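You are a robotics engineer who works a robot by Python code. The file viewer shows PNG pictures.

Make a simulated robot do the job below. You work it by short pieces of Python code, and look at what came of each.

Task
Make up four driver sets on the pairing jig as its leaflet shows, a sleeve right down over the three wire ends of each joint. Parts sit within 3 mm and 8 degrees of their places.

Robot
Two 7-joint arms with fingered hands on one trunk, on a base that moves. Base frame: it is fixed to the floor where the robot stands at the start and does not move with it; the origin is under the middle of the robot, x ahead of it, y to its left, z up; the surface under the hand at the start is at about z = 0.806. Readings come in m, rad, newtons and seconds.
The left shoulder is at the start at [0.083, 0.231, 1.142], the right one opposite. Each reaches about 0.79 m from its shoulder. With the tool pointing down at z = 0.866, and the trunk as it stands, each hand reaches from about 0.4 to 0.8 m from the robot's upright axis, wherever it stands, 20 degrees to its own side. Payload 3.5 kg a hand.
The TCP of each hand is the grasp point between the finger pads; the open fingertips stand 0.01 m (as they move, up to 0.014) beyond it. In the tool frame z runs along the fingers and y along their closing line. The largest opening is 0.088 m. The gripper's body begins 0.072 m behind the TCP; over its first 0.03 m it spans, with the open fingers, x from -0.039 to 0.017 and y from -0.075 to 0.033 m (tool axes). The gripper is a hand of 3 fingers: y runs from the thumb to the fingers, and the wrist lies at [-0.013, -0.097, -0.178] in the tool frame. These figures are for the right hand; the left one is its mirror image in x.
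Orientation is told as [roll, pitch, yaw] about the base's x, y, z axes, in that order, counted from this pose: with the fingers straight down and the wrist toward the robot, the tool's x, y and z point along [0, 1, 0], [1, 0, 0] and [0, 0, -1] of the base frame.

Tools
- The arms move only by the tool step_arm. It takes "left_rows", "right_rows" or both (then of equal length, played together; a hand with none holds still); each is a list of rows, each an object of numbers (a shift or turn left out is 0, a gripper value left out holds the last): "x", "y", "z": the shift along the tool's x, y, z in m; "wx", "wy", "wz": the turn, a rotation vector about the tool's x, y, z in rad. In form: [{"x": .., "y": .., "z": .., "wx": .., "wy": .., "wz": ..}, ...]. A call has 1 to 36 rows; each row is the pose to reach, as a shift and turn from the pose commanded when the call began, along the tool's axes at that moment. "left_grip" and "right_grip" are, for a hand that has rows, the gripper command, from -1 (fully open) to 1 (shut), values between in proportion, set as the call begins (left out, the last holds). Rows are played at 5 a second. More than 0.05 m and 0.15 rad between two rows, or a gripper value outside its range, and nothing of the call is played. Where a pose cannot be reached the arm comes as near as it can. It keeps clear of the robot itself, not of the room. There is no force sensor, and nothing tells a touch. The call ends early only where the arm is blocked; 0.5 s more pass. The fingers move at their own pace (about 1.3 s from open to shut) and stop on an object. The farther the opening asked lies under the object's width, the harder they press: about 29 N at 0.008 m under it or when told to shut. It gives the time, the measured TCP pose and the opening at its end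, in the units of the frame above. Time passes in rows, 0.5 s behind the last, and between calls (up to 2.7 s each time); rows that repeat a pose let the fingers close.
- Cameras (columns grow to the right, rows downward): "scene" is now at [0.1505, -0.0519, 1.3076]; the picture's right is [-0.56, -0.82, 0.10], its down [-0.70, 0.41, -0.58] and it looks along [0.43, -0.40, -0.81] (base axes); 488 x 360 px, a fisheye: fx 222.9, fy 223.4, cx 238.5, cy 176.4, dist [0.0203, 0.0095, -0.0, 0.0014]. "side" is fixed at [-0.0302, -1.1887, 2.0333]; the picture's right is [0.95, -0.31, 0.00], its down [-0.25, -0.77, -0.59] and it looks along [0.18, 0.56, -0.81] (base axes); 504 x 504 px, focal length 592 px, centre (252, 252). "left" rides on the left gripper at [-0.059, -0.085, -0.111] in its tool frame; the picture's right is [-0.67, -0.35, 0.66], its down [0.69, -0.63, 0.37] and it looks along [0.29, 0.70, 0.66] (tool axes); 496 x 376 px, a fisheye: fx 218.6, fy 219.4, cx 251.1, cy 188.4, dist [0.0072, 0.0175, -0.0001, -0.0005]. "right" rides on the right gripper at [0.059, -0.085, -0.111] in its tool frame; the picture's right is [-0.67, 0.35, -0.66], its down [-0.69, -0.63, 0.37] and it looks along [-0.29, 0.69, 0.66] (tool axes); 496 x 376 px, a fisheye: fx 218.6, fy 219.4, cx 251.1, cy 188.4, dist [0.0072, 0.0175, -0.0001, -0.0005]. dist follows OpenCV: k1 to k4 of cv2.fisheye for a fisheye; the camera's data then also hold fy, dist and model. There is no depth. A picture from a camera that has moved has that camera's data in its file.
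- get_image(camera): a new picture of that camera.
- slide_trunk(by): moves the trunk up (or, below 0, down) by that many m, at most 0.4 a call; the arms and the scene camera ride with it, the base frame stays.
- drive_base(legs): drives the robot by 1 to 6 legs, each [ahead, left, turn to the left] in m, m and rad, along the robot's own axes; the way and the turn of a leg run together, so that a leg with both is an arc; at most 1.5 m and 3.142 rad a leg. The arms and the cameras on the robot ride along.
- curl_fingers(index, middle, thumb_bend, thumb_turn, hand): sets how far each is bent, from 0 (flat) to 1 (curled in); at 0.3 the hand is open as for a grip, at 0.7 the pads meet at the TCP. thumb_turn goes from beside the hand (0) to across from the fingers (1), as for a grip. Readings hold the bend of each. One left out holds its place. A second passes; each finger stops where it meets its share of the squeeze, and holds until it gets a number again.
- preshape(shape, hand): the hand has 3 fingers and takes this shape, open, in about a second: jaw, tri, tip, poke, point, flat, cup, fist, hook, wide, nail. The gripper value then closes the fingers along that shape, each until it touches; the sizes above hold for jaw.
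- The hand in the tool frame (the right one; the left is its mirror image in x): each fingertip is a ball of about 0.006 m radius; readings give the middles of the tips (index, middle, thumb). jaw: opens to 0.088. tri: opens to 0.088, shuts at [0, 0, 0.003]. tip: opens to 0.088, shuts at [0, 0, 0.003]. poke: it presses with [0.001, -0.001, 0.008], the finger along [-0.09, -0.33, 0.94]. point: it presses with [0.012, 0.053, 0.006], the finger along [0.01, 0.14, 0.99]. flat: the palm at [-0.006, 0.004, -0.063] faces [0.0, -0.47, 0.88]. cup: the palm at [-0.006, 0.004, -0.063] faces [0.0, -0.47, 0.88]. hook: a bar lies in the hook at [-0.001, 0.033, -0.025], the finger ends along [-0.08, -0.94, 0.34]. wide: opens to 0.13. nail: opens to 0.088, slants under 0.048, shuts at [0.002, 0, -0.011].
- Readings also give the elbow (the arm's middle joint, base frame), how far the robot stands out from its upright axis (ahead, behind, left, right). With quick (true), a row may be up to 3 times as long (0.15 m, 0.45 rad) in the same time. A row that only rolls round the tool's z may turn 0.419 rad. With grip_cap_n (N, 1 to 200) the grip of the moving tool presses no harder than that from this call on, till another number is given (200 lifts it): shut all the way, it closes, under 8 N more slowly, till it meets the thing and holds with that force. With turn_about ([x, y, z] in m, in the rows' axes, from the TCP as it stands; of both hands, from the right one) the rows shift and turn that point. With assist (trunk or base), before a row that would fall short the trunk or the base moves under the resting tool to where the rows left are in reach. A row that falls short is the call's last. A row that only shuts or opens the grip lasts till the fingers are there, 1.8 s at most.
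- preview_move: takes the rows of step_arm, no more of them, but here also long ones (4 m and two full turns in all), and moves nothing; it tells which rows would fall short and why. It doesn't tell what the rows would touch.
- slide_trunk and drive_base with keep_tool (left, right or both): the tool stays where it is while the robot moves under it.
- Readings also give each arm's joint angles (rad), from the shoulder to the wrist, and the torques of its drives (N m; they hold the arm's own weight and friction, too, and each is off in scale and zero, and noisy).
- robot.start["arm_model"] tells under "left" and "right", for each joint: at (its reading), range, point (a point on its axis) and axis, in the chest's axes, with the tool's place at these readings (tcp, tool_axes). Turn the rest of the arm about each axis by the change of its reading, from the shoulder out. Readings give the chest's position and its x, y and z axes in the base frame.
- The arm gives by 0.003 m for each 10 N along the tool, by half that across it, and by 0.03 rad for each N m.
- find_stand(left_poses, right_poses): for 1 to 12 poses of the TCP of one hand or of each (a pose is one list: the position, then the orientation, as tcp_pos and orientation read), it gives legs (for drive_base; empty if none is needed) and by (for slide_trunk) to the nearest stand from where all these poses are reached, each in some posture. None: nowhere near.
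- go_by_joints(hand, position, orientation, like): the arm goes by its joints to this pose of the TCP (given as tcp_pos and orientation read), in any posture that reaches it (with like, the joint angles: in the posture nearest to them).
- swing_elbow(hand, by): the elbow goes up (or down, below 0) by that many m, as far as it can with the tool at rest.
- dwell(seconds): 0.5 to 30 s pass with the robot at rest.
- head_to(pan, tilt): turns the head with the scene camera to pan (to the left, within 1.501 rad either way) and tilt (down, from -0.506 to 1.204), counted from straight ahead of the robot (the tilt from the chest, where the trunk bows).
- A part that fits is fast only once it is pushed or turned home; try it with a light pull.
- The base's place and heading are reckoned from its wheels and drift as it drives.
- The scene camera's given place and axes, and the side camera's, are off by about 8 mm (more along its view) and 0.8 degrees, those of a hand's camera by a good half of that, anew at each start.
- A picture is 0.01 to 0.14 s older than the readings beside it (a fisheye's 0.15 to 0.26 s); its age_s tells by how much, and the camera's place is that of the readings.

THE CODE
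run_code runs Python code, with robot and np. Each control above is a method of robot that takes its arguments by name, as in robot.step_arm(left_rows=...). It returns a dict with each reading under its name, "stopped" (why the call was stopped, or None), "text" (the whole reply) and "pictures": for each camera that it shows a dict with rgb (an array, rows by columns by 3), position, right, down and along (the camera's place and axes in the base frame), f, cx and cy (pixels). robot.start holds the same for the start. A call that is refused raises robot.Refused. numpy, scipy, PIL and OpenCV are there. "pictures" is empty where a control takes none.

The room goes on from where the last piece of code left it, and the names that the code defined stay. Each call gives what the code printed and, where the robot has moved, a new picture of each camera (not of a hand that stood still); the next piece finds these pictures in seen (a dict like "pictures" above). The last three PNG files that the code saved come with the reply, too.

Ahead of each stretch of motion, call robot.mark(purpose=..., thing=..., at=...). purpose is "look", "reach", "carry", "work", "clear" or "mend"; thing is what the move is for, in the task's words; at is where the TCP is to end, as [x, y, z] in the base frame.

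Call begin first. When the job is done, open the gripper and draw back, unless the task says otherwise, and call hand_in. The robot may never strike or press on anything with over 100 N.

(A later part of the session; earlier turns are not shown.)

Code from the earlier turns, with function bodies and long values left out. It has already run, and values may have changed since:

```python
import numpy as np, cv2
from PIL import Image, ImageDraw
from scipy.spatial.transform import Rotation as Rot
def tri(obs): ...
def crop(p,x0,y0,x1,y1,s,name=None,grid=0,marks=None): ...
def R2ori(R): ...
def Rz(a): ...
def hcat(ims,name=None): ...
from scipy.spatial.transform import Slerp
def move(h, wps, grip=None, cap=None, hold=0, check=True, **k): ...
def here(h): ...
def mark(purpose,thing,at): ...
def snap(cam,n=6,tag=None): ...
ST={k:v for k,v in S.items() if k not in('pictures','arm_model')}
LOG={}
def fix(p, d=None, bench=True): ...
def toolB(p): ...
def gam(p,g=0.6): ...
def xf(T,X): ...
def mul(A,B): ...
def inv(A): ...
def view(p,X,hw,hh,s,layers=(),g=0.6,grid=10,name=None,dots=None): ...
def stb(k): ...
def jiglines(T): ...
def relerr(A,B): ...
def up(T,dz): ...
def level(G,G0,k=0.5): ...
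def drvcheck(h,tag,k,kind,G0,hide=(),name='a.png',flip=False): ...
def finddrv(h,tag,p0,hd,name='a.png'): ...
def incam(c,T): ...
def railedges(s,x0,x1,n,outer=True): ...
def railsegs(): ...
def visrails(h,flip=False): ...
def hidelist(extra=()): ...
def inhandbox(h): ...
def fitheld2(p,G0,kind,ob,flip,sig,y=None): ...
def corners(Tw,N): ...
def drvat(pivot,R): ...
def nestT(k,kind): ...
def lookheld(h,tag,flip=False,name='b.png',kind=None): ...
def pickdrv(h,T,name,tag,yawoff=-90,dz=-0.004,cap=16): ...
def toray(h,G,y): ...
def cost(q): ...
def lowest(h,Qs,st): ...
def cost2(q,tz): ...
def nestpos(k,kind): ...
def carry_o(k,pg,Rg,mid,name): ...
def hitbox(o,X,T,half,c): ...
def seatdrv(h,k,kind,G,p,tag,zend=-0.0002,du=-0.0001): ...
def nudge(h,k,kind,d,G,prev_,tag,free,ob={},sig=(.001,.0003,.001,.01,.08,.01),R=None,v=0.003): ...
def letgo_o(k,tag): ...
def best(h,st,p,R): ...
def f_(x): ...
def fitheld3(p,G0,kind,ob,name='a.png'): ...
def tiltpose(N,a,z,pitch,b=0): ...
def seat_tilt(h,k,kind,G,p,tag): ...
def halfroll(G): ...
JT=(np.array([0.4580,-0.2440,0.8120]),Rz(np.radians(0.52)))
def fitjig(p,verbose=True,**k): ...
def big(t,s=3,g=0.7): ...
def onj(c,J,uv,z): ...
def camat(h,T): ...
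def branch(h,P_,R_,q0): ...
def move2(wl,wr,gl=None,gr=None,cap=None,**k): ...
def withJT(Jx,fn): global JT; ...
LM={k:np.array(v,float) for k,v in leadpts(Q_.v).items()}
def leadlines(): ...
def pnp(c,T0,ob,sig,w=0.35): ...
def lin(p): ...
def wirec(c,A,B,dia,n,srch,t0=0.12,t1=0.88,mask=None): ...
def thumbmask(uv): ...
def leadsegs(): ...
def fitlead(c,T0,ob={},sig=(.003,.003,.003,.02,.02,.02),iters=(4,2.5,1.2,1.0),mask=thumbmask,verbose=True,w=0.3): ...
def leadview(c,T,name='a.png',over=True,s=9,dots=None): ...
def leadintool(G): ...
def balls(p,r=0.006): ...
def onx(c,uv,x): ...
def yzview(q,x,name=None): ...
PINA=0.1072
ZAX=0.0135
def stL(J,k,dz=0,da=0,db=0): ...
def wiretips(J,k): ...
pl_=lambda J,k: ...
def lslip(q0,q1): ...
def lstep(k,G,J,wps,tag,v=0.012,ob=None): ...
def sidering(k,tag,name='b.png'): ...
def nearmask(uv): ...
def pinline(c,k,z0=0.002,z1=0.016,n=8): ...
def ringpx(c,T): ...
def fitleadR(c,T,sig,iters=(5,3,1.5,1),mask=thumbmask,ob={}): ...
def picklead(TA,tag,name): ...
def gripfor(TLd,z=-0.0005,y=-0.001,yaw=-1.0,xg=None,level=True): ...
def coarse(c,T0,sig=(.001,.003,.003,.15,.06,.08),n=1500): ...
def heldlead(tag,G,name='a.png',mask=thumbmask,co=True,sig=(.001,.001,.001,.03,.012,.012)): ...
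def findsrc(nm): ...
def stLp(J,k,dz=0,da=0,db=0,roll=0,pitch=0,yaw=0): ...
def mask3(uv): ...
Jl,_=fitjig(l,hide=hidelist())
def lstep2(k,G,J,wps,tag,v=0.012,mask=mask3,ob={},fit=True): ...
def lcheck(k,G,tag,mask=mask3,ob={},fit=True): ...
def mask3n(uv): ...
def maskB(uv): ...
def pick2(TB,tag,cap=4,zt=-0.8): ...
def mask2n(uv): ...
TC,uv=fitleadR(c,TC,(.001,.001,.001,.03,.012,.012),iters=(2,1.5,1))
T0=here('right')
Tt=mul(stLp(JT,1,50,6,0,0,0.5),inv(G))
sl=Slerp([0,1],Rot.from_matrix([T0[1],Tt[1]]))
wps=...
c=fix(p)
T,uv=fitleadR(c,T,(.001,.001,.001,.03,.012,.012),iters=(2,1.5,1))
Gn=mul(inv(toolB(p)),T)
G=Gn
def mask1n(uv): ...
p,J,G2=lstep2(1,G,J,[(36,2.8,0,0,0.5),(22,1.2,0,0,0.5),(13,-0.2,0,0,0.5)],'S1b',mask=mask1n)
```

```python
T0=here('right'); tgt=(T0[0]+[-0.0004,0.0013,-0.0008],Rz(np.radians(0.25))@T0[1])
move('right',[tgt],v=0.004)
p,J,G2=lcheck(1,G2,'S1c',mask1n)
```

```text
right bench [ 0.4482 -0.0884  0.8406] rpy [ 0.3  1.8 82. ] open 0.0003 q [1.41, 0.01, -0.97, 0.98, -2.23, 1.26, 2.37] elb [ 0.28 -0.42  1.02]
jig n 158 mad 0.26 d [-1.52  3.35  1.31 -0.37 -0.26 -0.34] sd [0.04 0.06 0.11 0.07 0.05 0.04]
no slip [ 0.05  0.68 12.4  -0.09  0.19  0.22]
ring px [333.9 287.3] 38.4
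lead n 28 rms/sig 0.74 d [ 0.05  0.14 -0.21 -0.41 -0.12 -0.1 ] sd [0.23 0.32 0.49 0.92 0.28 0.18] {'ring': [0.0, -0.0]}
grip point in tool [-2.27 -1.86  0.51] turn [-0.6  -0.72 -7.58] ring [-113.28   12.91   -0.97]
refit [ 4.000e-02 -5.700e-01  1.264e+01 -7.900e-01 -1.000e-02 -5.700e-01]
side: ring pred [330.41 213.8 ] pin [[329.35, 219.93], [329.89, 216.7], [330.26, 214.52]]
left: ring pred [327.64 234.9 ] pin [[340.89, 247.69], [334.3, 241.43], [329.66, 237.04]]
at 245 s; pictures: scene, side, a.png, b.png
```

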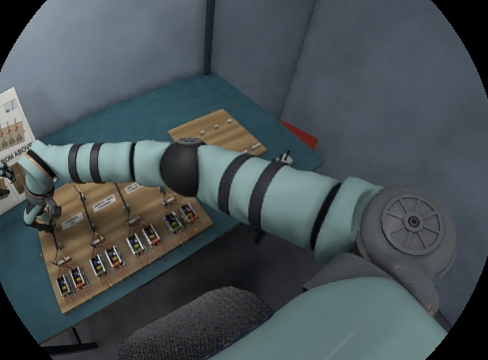

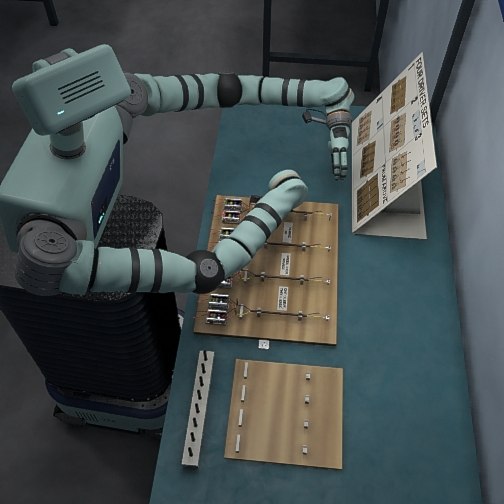

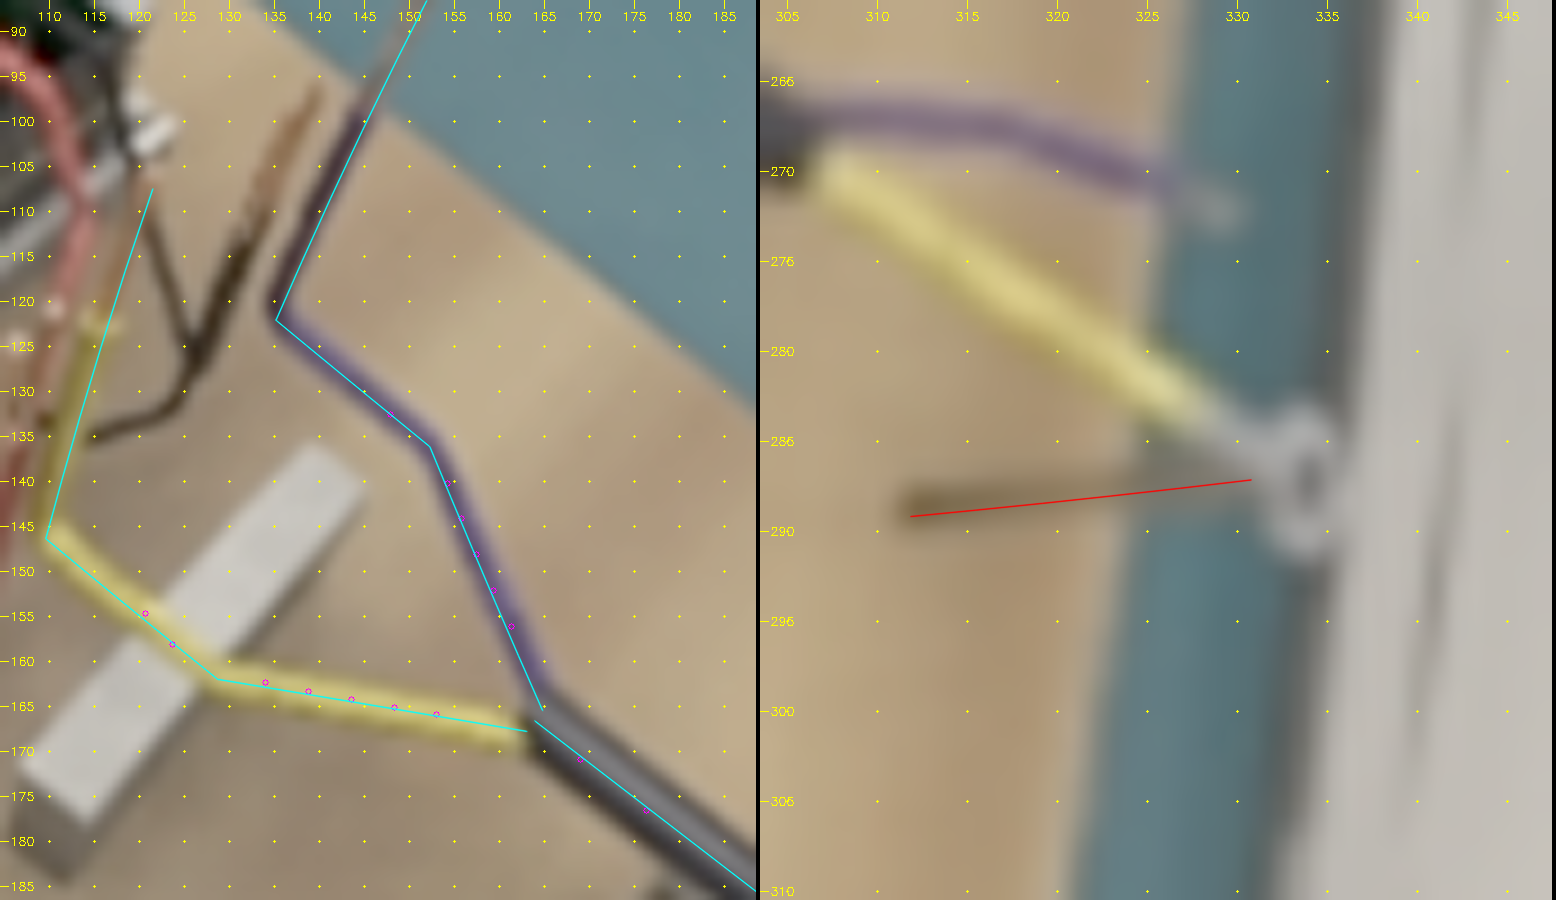

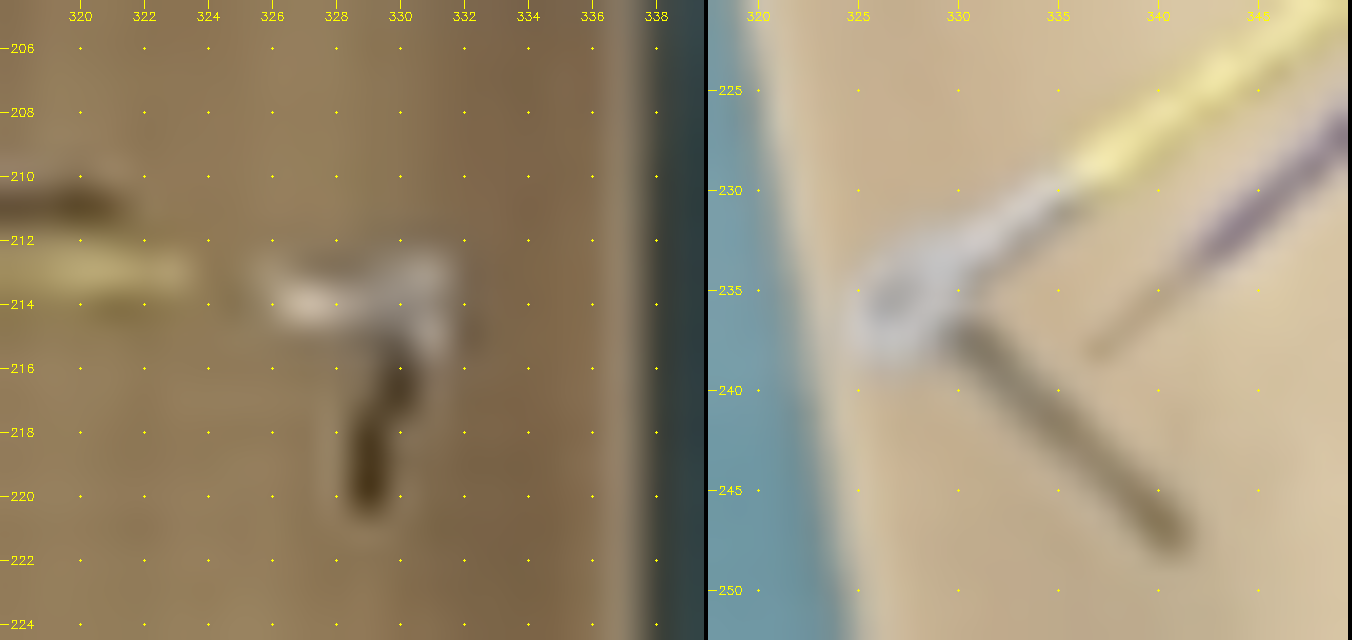

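```python
T0=here('right'); wps=[(T0[0]+[-0.0007,0.0004,-0.0015],T0[1]),(T0[0]+[-0.0007,0.0004,-0.007],T0[1])]
move('right',wps,v=0.0022)
p,J,G2=lcheck(1,G2,'S1d',mask1n)
```

```text
right bench [ 0.4477 -0.0895  0.8337] rpy [ 0.3  1.7 82.1] open 0.0003 q [1.4, 0.0, -0.98, 0.97, -2.23, 1.25, 2.37] elb [ 0.28 -0.42  1.01]
jig n 158 mad 0.28 d [-1.83  1.83  1.06 -0.35 -0.27 -0.32] sd [0.04 0.06 0.11 0.06 0.05 0.04]
no slip [-0.19 -0.07  5.99 -0.77  0.01 -0.56]
ring px [334.8 284.3] 15.6
lead n 3 rms/sig 0.11 d [-0.07  0.   -0.15 -0.12 -0.37  1.51] sd [0.68 0.41 0.54 1.14 0.33 0.25] {'ring': [-0.0, 0.0]}
grip point in tool [-2.2  -1.87  0.65] turn [-0.51 -1.14 -9.08] ring [-112.77   15.8    -1.64]
refit [-0.27  2.88  6.59 -0.89 -0.37  0.95]
side: ring pred [330.07 214.24] pin [[329.35, 219.93], [329.89, 216.7], [330.26, 214.52]]
left: ring pred [331.5  239.83] pin [[340.89, 247.69], [334.3, 241.43], [329.66, 237.04]]
at 247 s; pictures: scene, right, side, a.png, b.png
```

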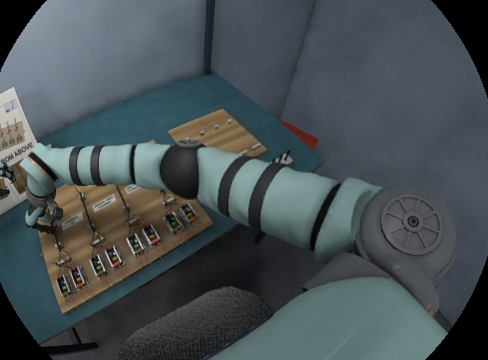

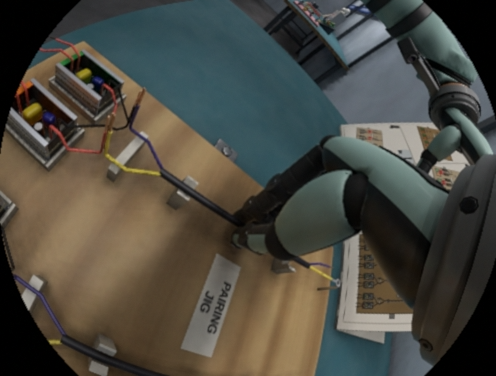

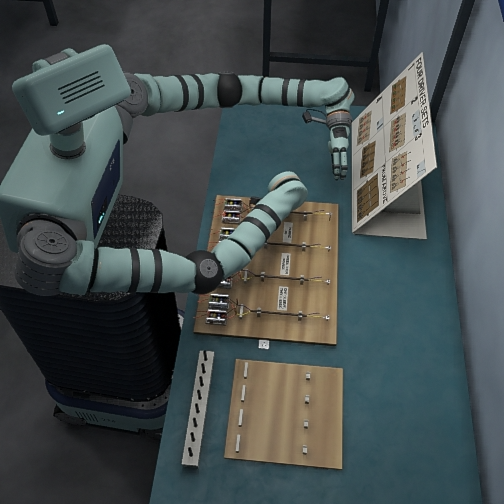

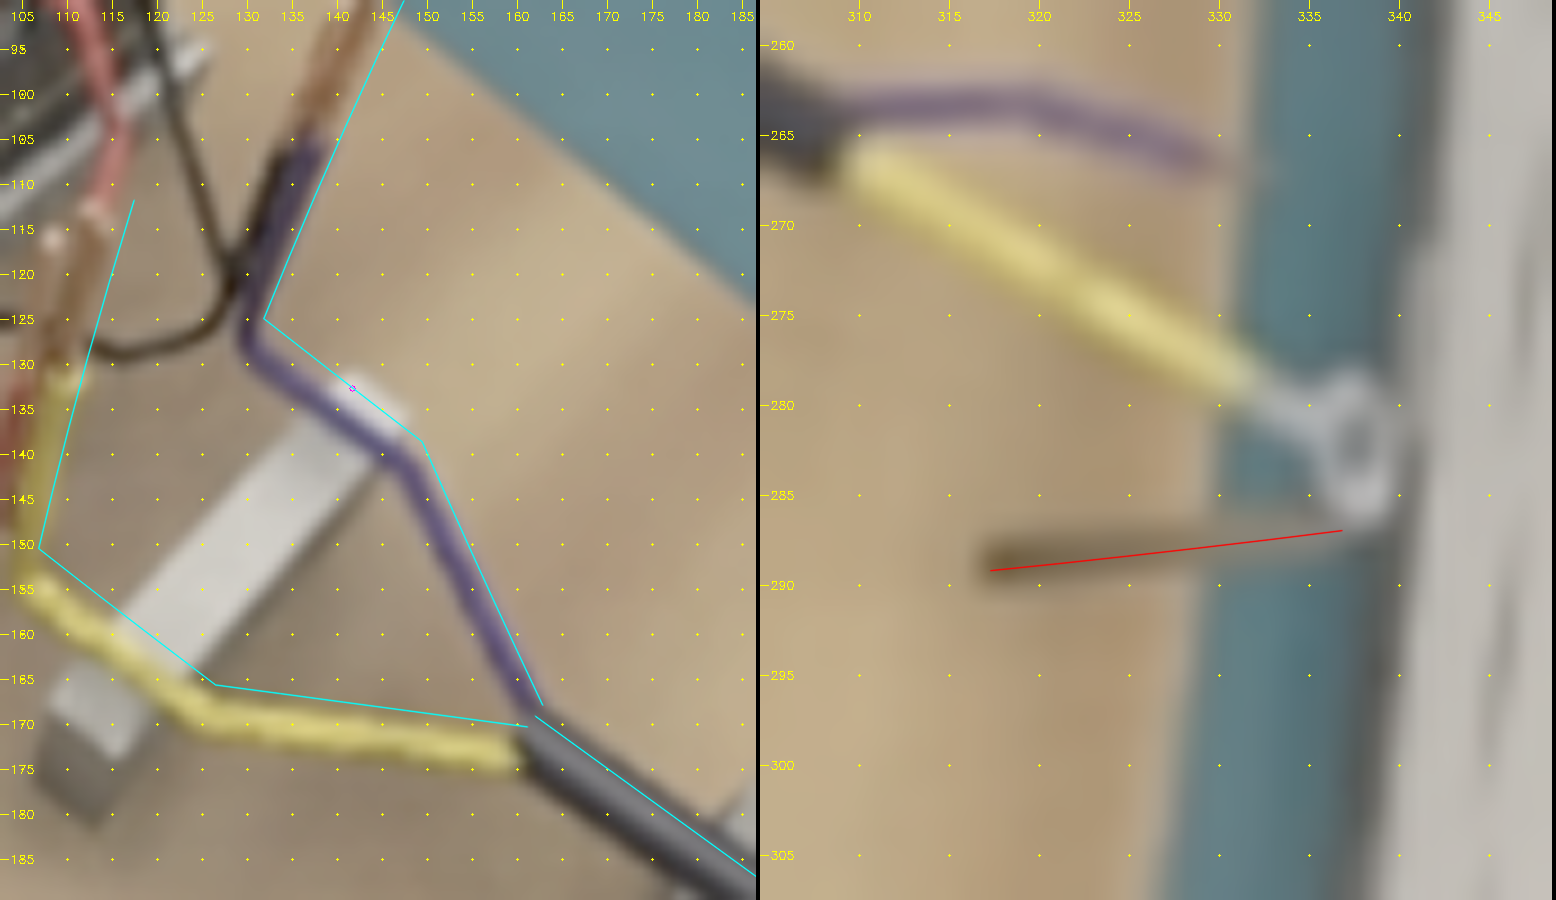

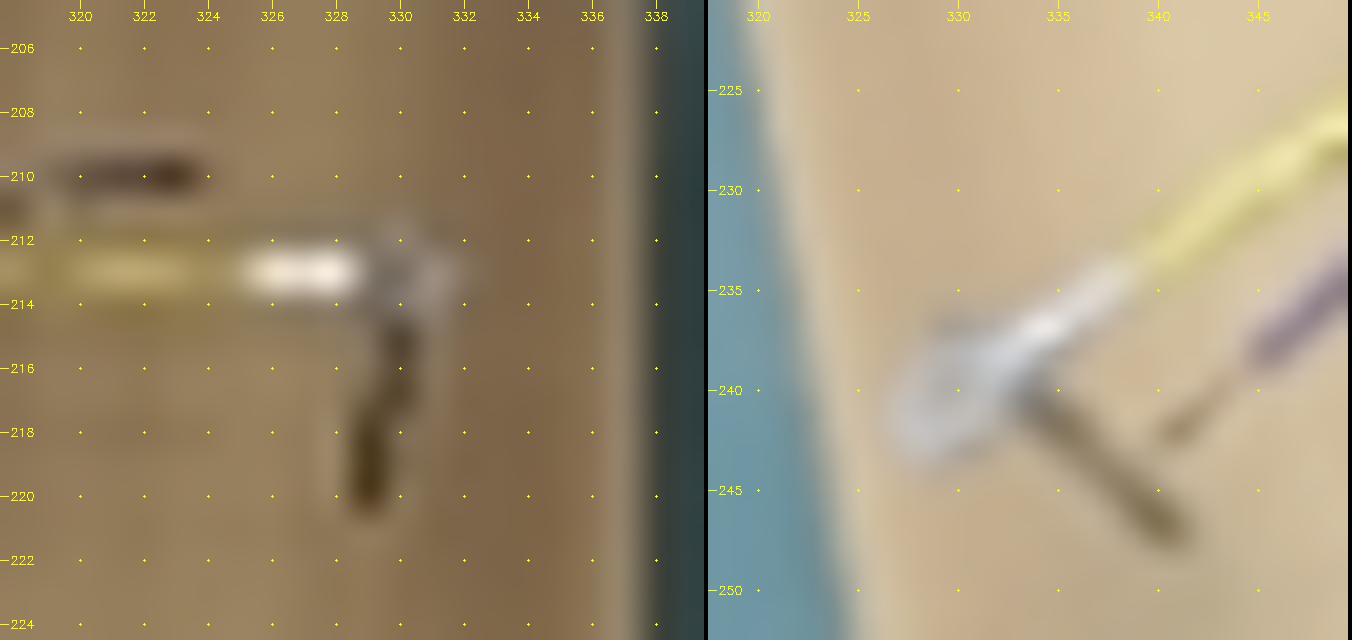

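```python
c=fix(p); T=mul(toolB(p),G2)
ob=dict(ring=np.array((337.6,282.3)),pb=np.array((129.8,128.0)),pe=np.array((147,141)),ye=np.array((124.5,168.8)),yb=np.array((104.8,154)),sh0=np.array((160.5,171.5)))
T=pnp(c,T,ob,(.002,.002,.002,.05,.05,.05))
T,uv=fitlead(c,T,{k:ob[k] for k in('ring','pb','yb')},sig=(.001,.001,.001,.03,.02,.02),iters=(1.5,1),w=0.4,mask=lambda uv:thumbmask(uv) or (uv[1]<131 and uv[0]<155) or (uv[0]<112 and uv[1]<150))
G=mul(inv(toolB(p)),T); leadintool(G); e=relerr(T,stL(J,1)); print(e); leadview(c,T,dots=uv)
print({k:(xf(inv(J),xf(T,v))*1e3).round(1).tolist() for k,v in LM.items()})
cl3=incam(fix(LOG['S1dl']),Jl); X,res=tri([(incam(c,J),ob['ring']),(cl3,(330,240.3))]); print('ring by two cams',((X-[PINA,stb(1),ZAX])*1e3).round(2),res)
X,res=tri([(incam(c,J),(337,286.6)),(cl3,(329.6,236.5))]); print('pin tip by two cams',((X-[PINA,stb(1),ZAX])*1e3).round(2),res)
Image.fromarray(hcat([crop(gam(p,0.7),155,165,210,220,13,grid=5),crop(gam(p,0.7),260,240,315,295,13,grid=5)])).save('b.png')
big('S1dl')
```

```text
res [[-0.0, 0.1], [-0.5, -0.1], [0.2, 0.1], [0.3, -0.0], [0.0, 0.2], [-0.1, -0.3]] d [ 0.01 -0.19  0.55 -0.15 -1.23  0.91] sd [0.17 0.3  0.46 1.07 0.27 0.18]
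lead n 35 rms/sig 1.08 d [ 0.39 -0.08  0.24 -0.81  0.16  0.17] sd [0.24 0.29 0.5  1.11 0.3  0.18] {'ring': [0.1, -0.0], 'pb': [-0.3, 0.3], 'yb': [0.3, 0.5]}
grip point in tool [-2.62 -2.11 -0.13] turn [  0.38  -2.29 -10.14] ring [-112.78   17.62   -4.52]
[ 0.03  4.75  9.43 -1.87 -1.42  2.05]
{'ring': [107.2, 155.0, 22.9], 'sh1': [59.5, 153.3, 21.7], 'sh0': [-71.1, 148.6, 18.5], 'pe': [-88.7, 159.9, 17.7], 'pb': [-102.6, 159.4, 17.3], 'pt': [-103.5, 160.4, 49.2], 'ye': [-87.9, 136.1, 18.5], 'yb': [-101.8, 135.6, 18.1], 'yt': [-102.6, 136.6, 50.0], 'tail': [96.1, 166.2, 22.1]}
ring by two cams [0.5  4.95 8.99] [array([-0.08, -0.04]), array([-0.07, -0.03])]
pin tip by two cams [-0.49  0.07  9.59] [array([0.13, 0.06]), array([0.12, 0.04])]
at 247 s; pictures: a.png, b.png
```

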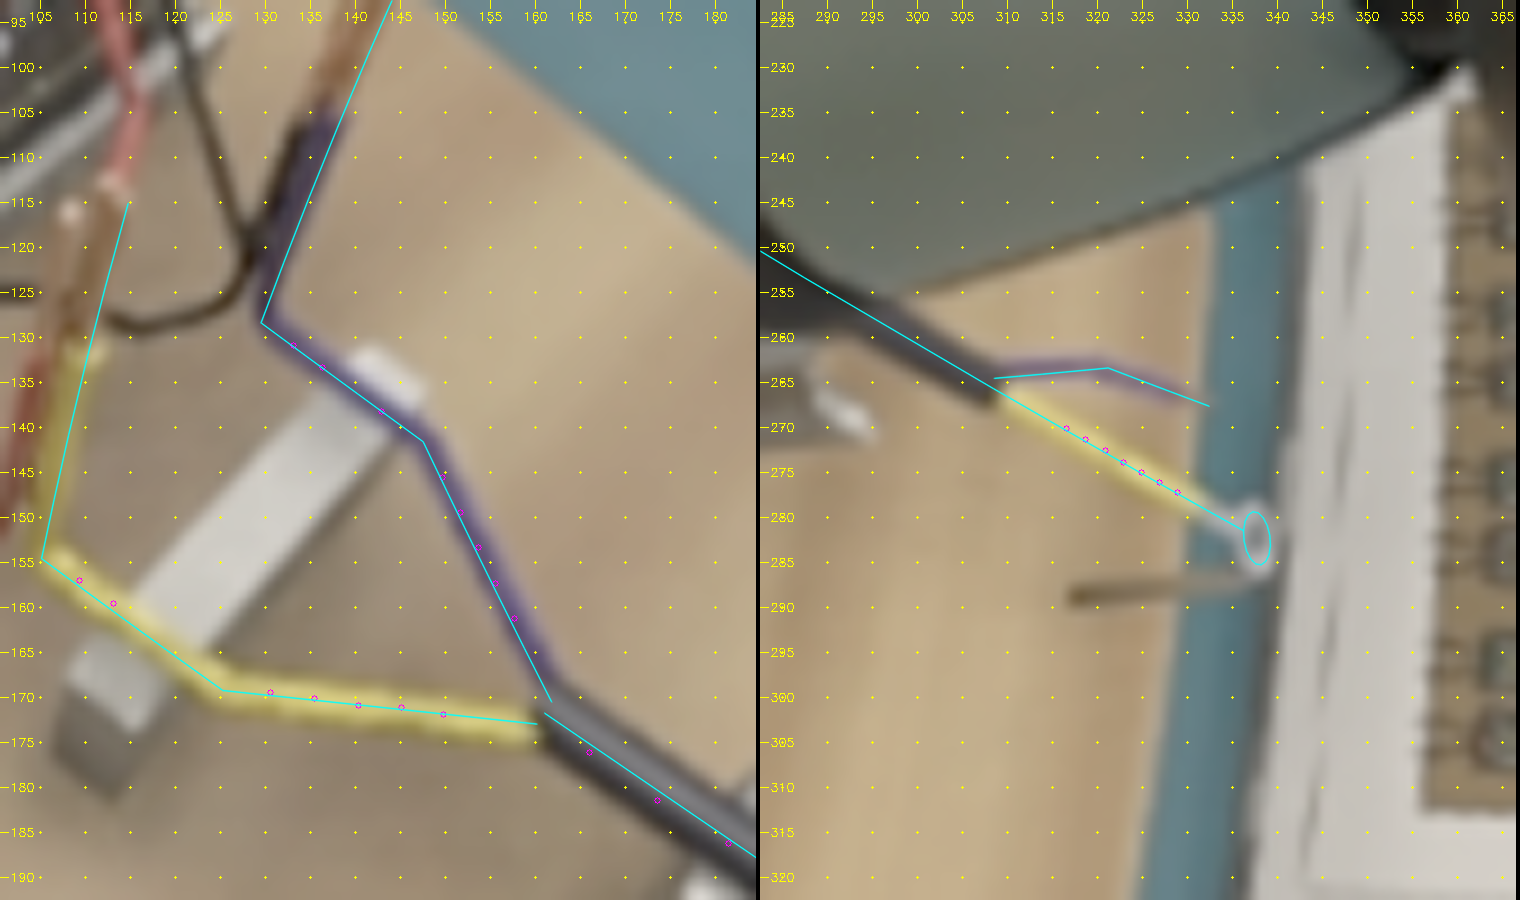

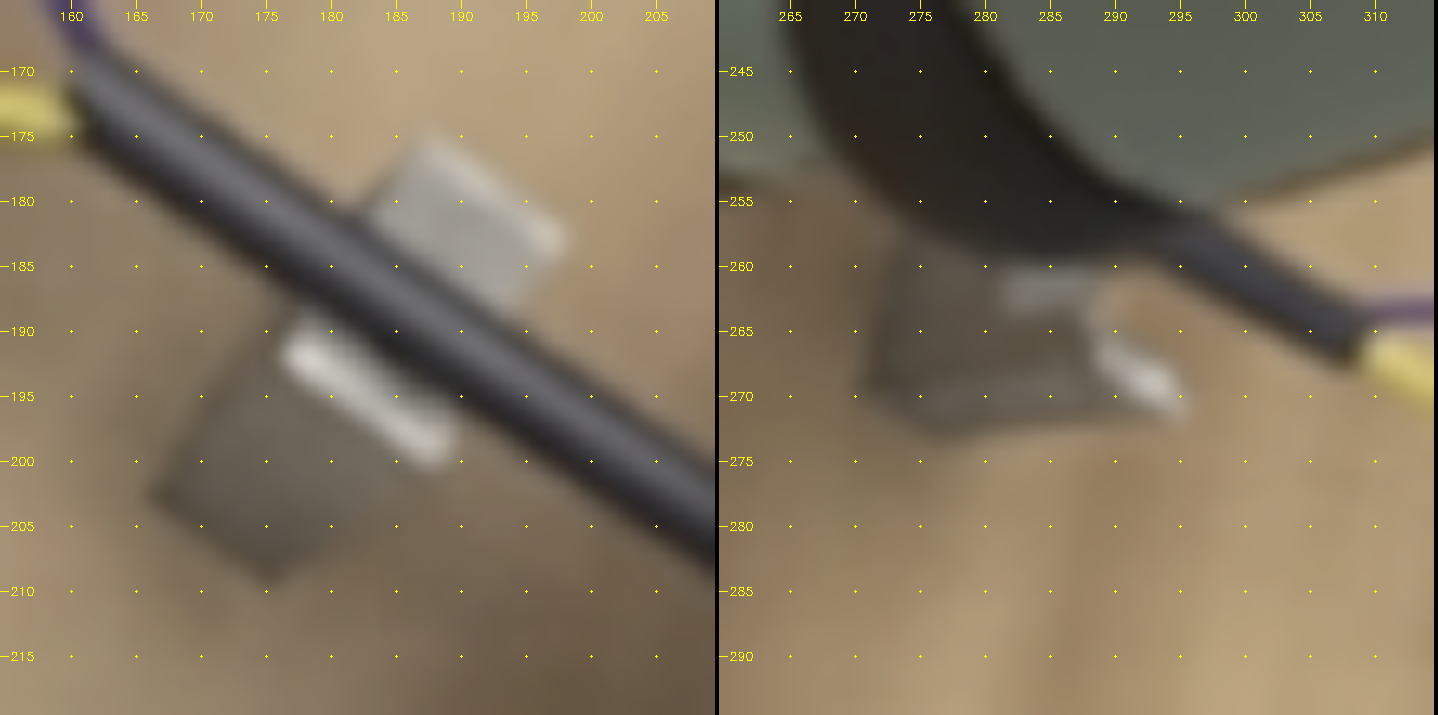

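```python
def lcheck2(k,G,tag,mask):
    q=snap('right',16,tag); c=fix(q); T=mul(toolB(q),G); J2,_=fitjig(q,hide=hidelist()); print('no slip',relerr(T,stL(J2,k)))
    T=coarse(c,T,sig=(.0005,.001,.001,.02,.025,.025),n=400)
    T,uv=fitleadR(c,T,(.0007,.0007,.0007,.02,.012,.012),iters=(2,1.5,1),mask=mask); G=mul(inv(toolB(q)),T); leadintool(G); print('refit',relerr(T,stL(J2,k)))
    L=[([xf(T,l) for l in leadlines()],(0,255,255)),([xf(J2,np.array([(PINA,stb(k),0),(PINA,stb(k),0.0225)]))],(255,0,0))]
    l=snap('left',16,tag+'l'); cl3=incam(fix(l),Jl); B=view(cl3,(PINA-0.003,stb(k),0.018),16,22,20,[],grid=5)
    Image.fromarray(hcat([view(c,xf(T,(-0.195,0,0.012)),36,50,9,L,grid=5,dots=uv),view(c,xf(T,(-0.004,0,-0.006)),18,25,18,L[1:],grid=5),B])).save('a.png')
    return q,J2,G
mark('mend','lead',mul(stLp(J,1,12),inv(G))[0])
move('right',[mul(stLp(J,1,*w),inv(G)) for w in [(12.8,0,3.6,-1.9,-1.0,1.5),(12.3,-0.5,0.0,-1.5,0.2,-0.1)]],v=0.004,w=0.02)
p,J,G2=lcheck2(1,G,'S1e',mask1n)
```

```text
right bench [ 0.4471 -0.089   0.8398] rpy [ 2.1  1.5 79.9] open 0.0003 q [1.4, 0.01, -0.97, 0.98, -2.23, 1.26, 2.41] elb [ 0.28 -0.42  1.02]
jig n 162 mad 0.26 d [-1.18  3.42  0.44 -0.22 -0.23 -0.41] sd [0.04 0.06 0.11 0.07 0.05 0.04]
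no slip [-1.17 -0.29 12.66 -1.46  0.35 -0.08]
ring px [336.1 280.1] 39.8
lead n 33 rms/sig 0.83 d [-0.    0.14 -0.22 -0.01  0.03  0.04] sd [0.21 0.3  0.48 0.82 0.25 0.17] {'ring': [-0.0, 0.1]}
grip point in tool [-2.72 -1.94 -0.08] turn [  0.35  -1.29 -11.33] ring [-112.51   20.06   -2.52]
refit [-1.09  2.12 10.62 -1.3   1.36  1.08]
at 248 s; pictures: scene, right, side, a.png
```

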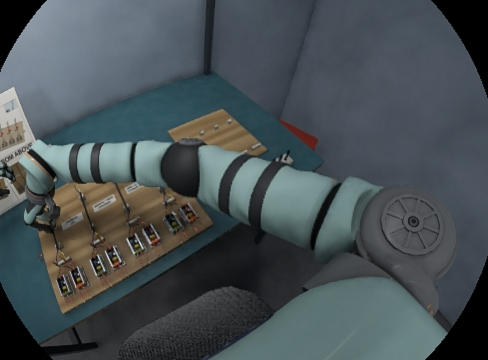

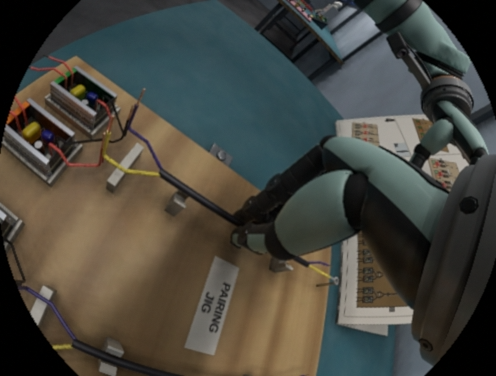

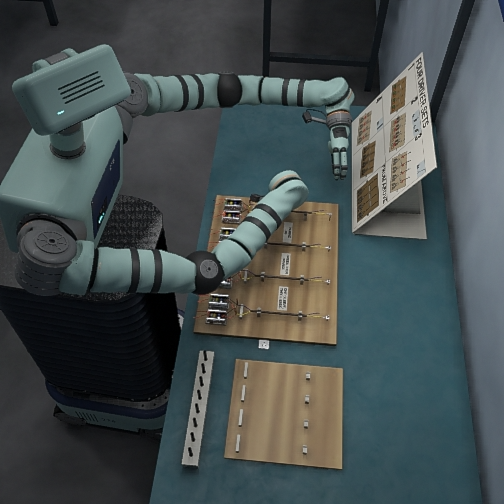

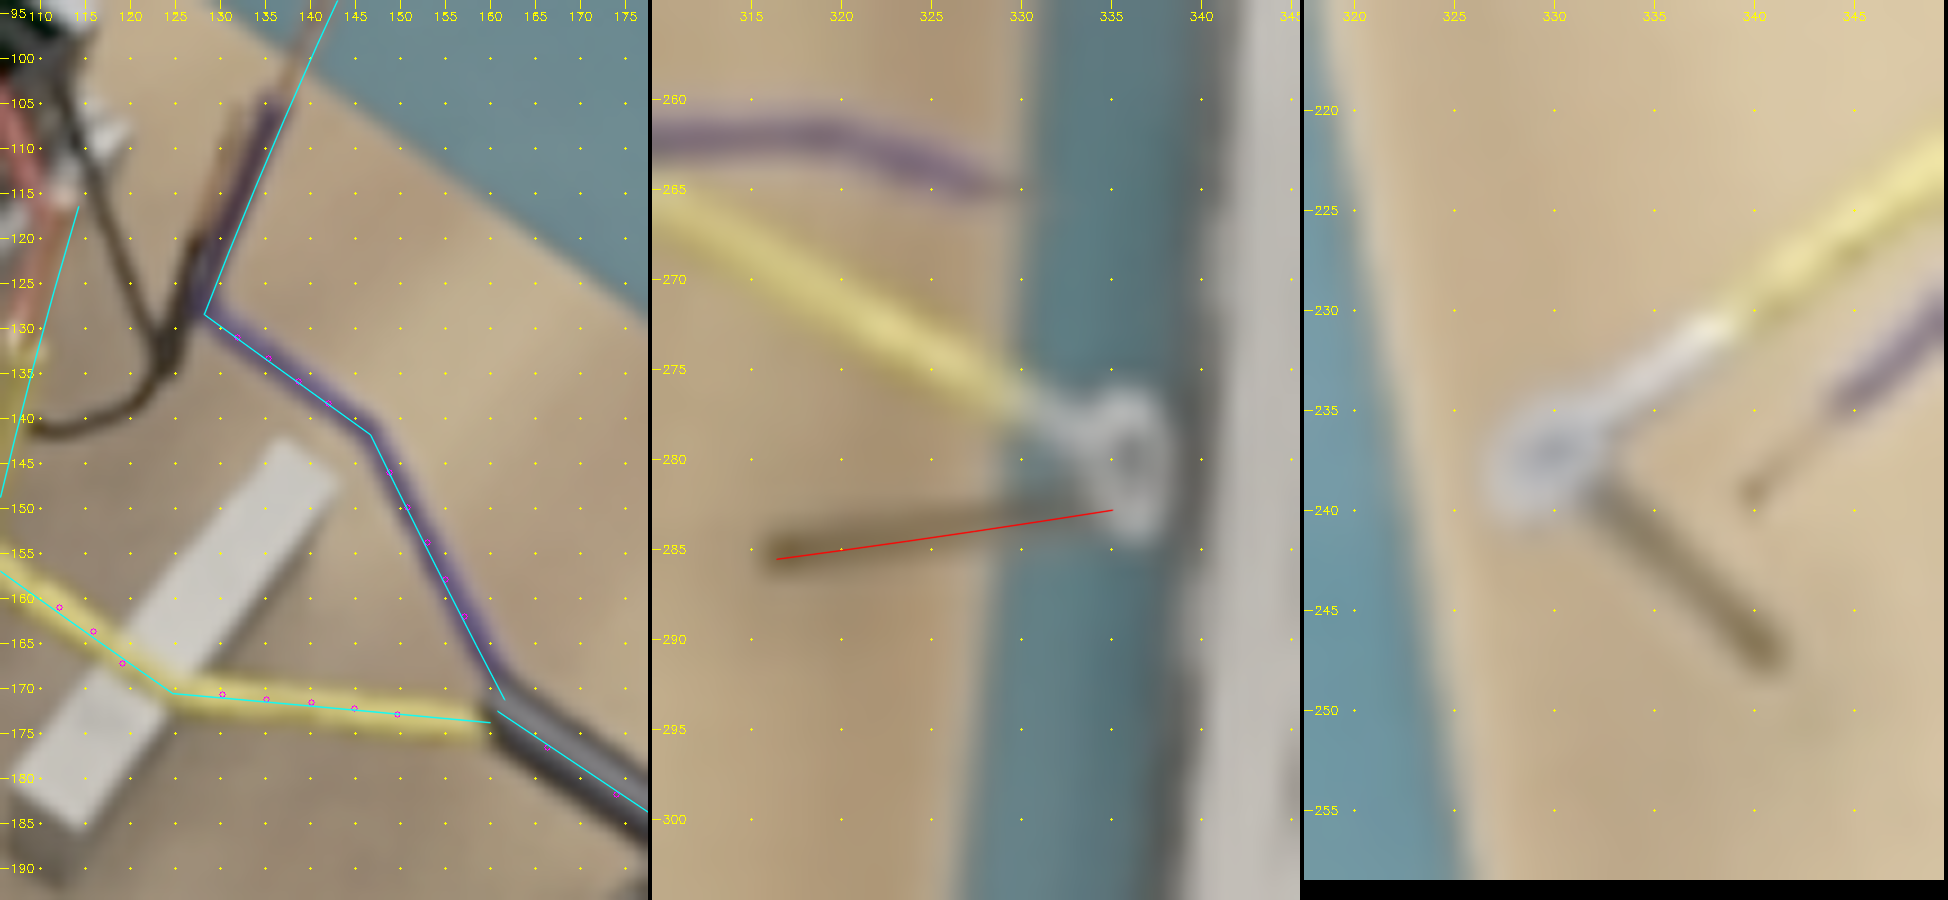

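```python
c=fix(p); cl3=incam(fix(LOG['S1el']),Jl)
X,res=tri([(incam(c,J),(336.1,280.1)),(cl3,(329.9,237.2))]); print('ring',((X-[PINA,stb(1),ZAX])*1e3).round(2),res)
X,res=tri([(incam(c,J),(316.9,285.3)),(cl3,(340.5,247.1))]); print('pin foot',((X-[PINA,stb(1),ZAX])*1e3).round(2),res)
T=mul(toolB(p),G2); print({k:(xf(inv(J),xf(T,v))*1e3).round(1).tolist() for k,v in LM.items()}); print(np.round(np.array(wiretips(np.eye(3) if False else (np.zeros(3),np.eye(3)),1))*1e3,1))
Image.fromarray(hcat([crop(gam(p,0.7),90,80,155,170,10,grid=5),crop(gam(LOG['S1el'],0.7),390,100,480,190,10,grid=10)])).save('b.png')
```

```text
ring [-0.96  2.31 10.51] [array([-0.04, -0.02]), array([-0.04, -0.01])]
pin foot [-2.700e-01  1.000e-02 -1.251e+01] [array([0.13, 0.06]), array([0.12, 0.03])]
{'ring': [106.1, 152.3, 24.1], 'sh1': [58.4, 151.4, 25.3], 'sh0': [-72.4, 149.0, 28.4], 'pe': [-89.7, 160.5, 28.5], 'pb': [-103.7, 160.3, 28.8], 'pt': [-102.9, 161.0, 60.8], 'ye': [-89.3, 136.7, 29.0], 'yb': [-103.2, 136.5, 29.4], 'yt': [-102.5, 137.2, 61.3], 'tail': [95.1, 163.7, 24.0]}
Traceback (most recent call last):
  File "code215", line 4, in <module>
    T=mul(toolB(p),G2); print({k:(xf(inv(J),xf(T,v))*1e3).round(1).tolist() for k,v in LM.items()}); print(np.round(np.array(wiretips(np.eye(3) if False else (np.zeros(3),np.eye(3)),1))*1e3,1))
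                                                                                                                    ~~~~~~~~~~~~~~~~~~~~~~~~~~~~~~~~~~~~~~~~~~~~~~~~~~~~~~~~~~~~~~~~~~~~~^~~~
TypeError: unsupported operand type(s) for *: 'dict' and 'float'
at 248 s; pictures: none, as the robot has not moved
```

```python
T0=here('right'); wps=[(T0[0]+[0.0002,0,0.002],T0[1]),(T0[0]+[0.0005,0,0.0022],Rz(np.radians(-1.25))@T0[1])]
move('right',wps,v=0.002,w=0.012)
p,J,G2=lcheck2(1,G2,'S1f',mask1n)
```

```text
right bench [ 0.4469 -0.089   0.8415] rpy [ 2.3  1.7 78.9] open 0.0003 q [1.41, 0.01, -0.97, 0.98, -2.24, 1.26, 2.44] elb [ 0.28 -0.42  1.01]
jig n 161 mad 0.25 d [-1.44  2.44  0.52 -0.31 -0.26 -0.34] sd [0.04 0.06 0.12 0.07 0.06 0.04]
no slip [-1.03  0.74 11.82 -1.37  1.55  0.06]
ring px [335.1 279.2] 31.9
lead n 35 rms/sig 0.72 d [ 0.02  0.05 -0.07  0.06 -0.15 -0.1 ] sd [0.21 0.29 0.47 0.8  0.25 0.17] {'ring': [0.0, 0.0]}
grip point in tool [-2.78 -1.9  -0.07] turn [  0.66  -0.73 -11.95] ring [-112.35   21.29   -1.34]
refit [-1.01  1.96 10.62 -1.59  2.16  0.66]
at 249 s; pictures: scene, side, a.png
```

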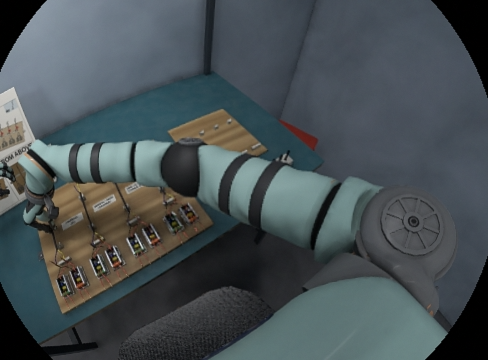

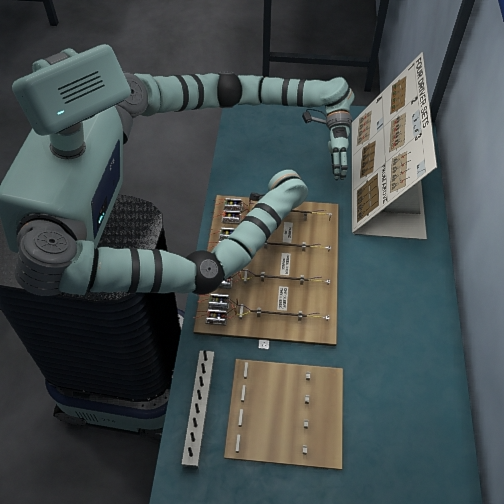

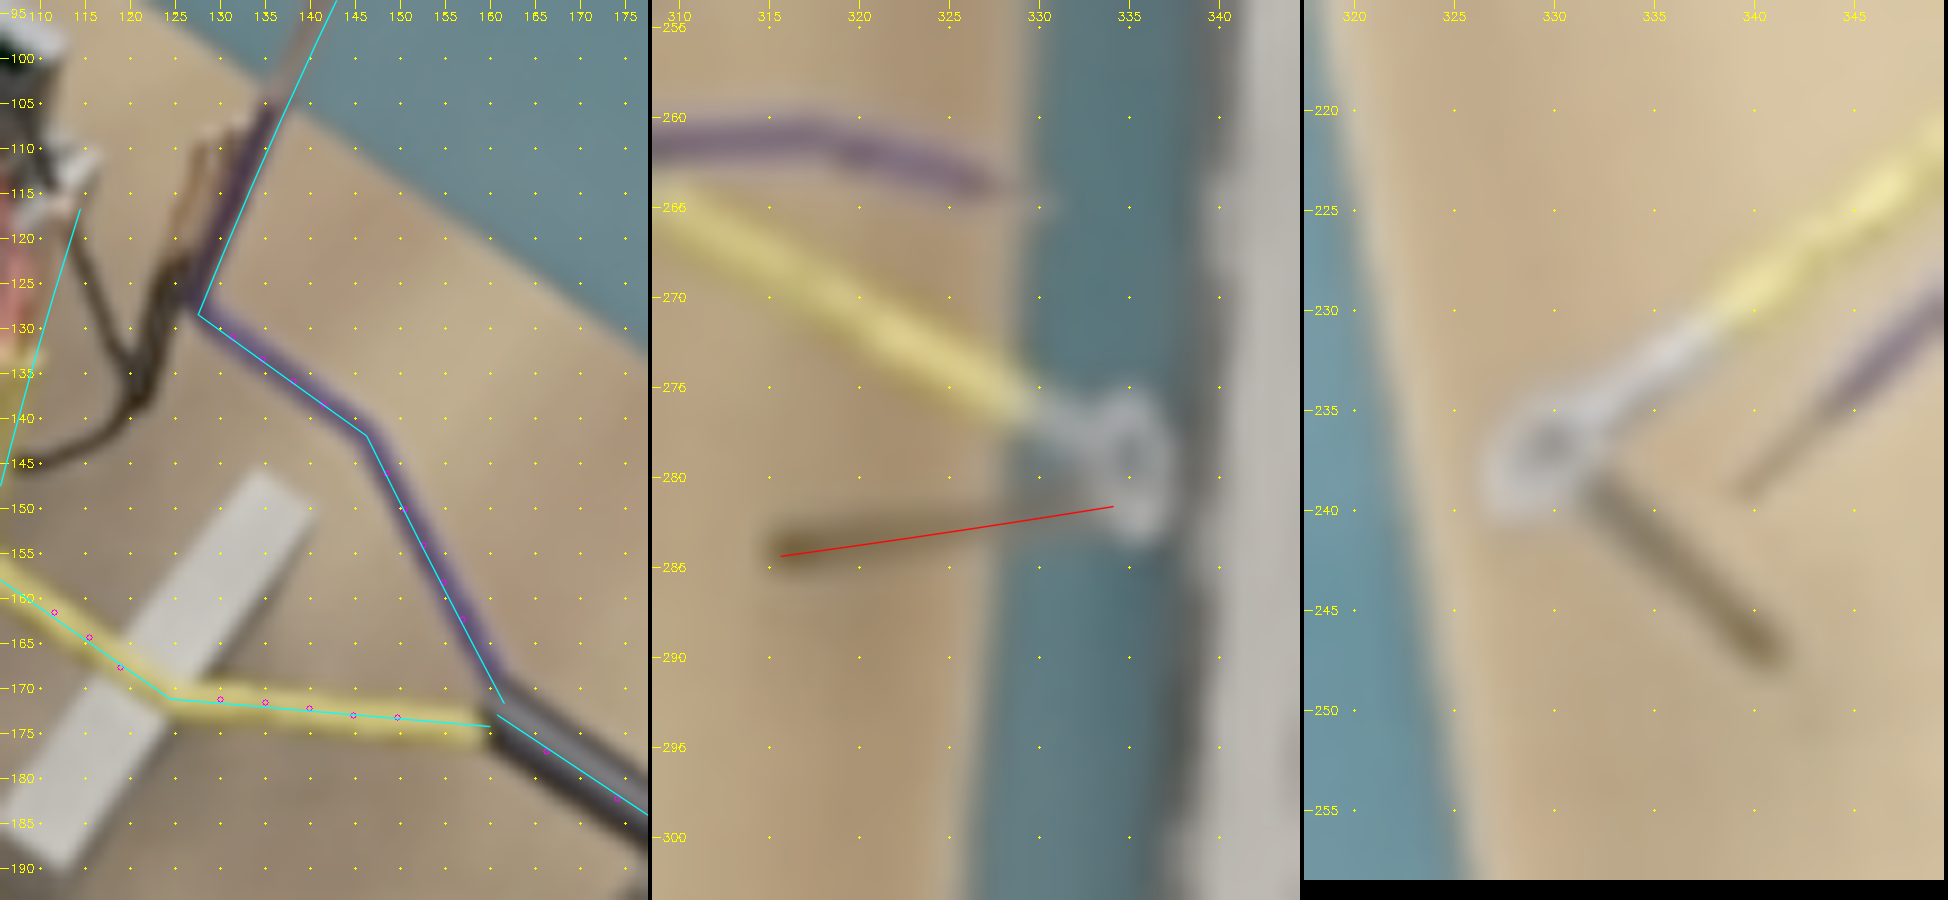

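```python
T0=here('right'); wps=[(T0[0]+[0.0004,-0.0008,0.0],Rz(np.radians(-0.9))@T0[1])]
move('right',wps,v=0.002,w=0.012)
p,J,G2=lcheck2(1,G2,'S1g',mask1n)
```

```text
right bench [ 0.447  -0.0898  0.8411] rpy [ 2.3  1.8 78. ] open 0.0003 q [1.4, 0.01, -0.97, 1.0, -2.26, 1.26, 2.46] elb [ 0.28 -0.42  1.02]
jig n 160 mad 0.23 d [-1.78  2.7   0.5  -0.39 -0.19 -0.28] sd [0.04 0.06 0.12 0.07 0.06 0.04]
no slip [-0.76 -1.26 10.3  -1.6   2.2  -0.35]
ring px [335.1 278.8] 35.7
lead n 36 rms/sig 0.81 d [ 0.06 -0.   -0.   -0.07 -0.28 -0.18] sd [0.21 0.29 0.47 0.8  0.25 0.17] {'ring': [-0.0, -0.0]}
grip point in tool [-2.73 -1.66  0.17] turn [  0.49  -0.83 -12.06] ring [-112.25   21.74   -1.34]
refit [-0.76 -0.8  10.28 -1.44  2.09 -0.24]
at 250 s; pictures: scene, side, a.png
```

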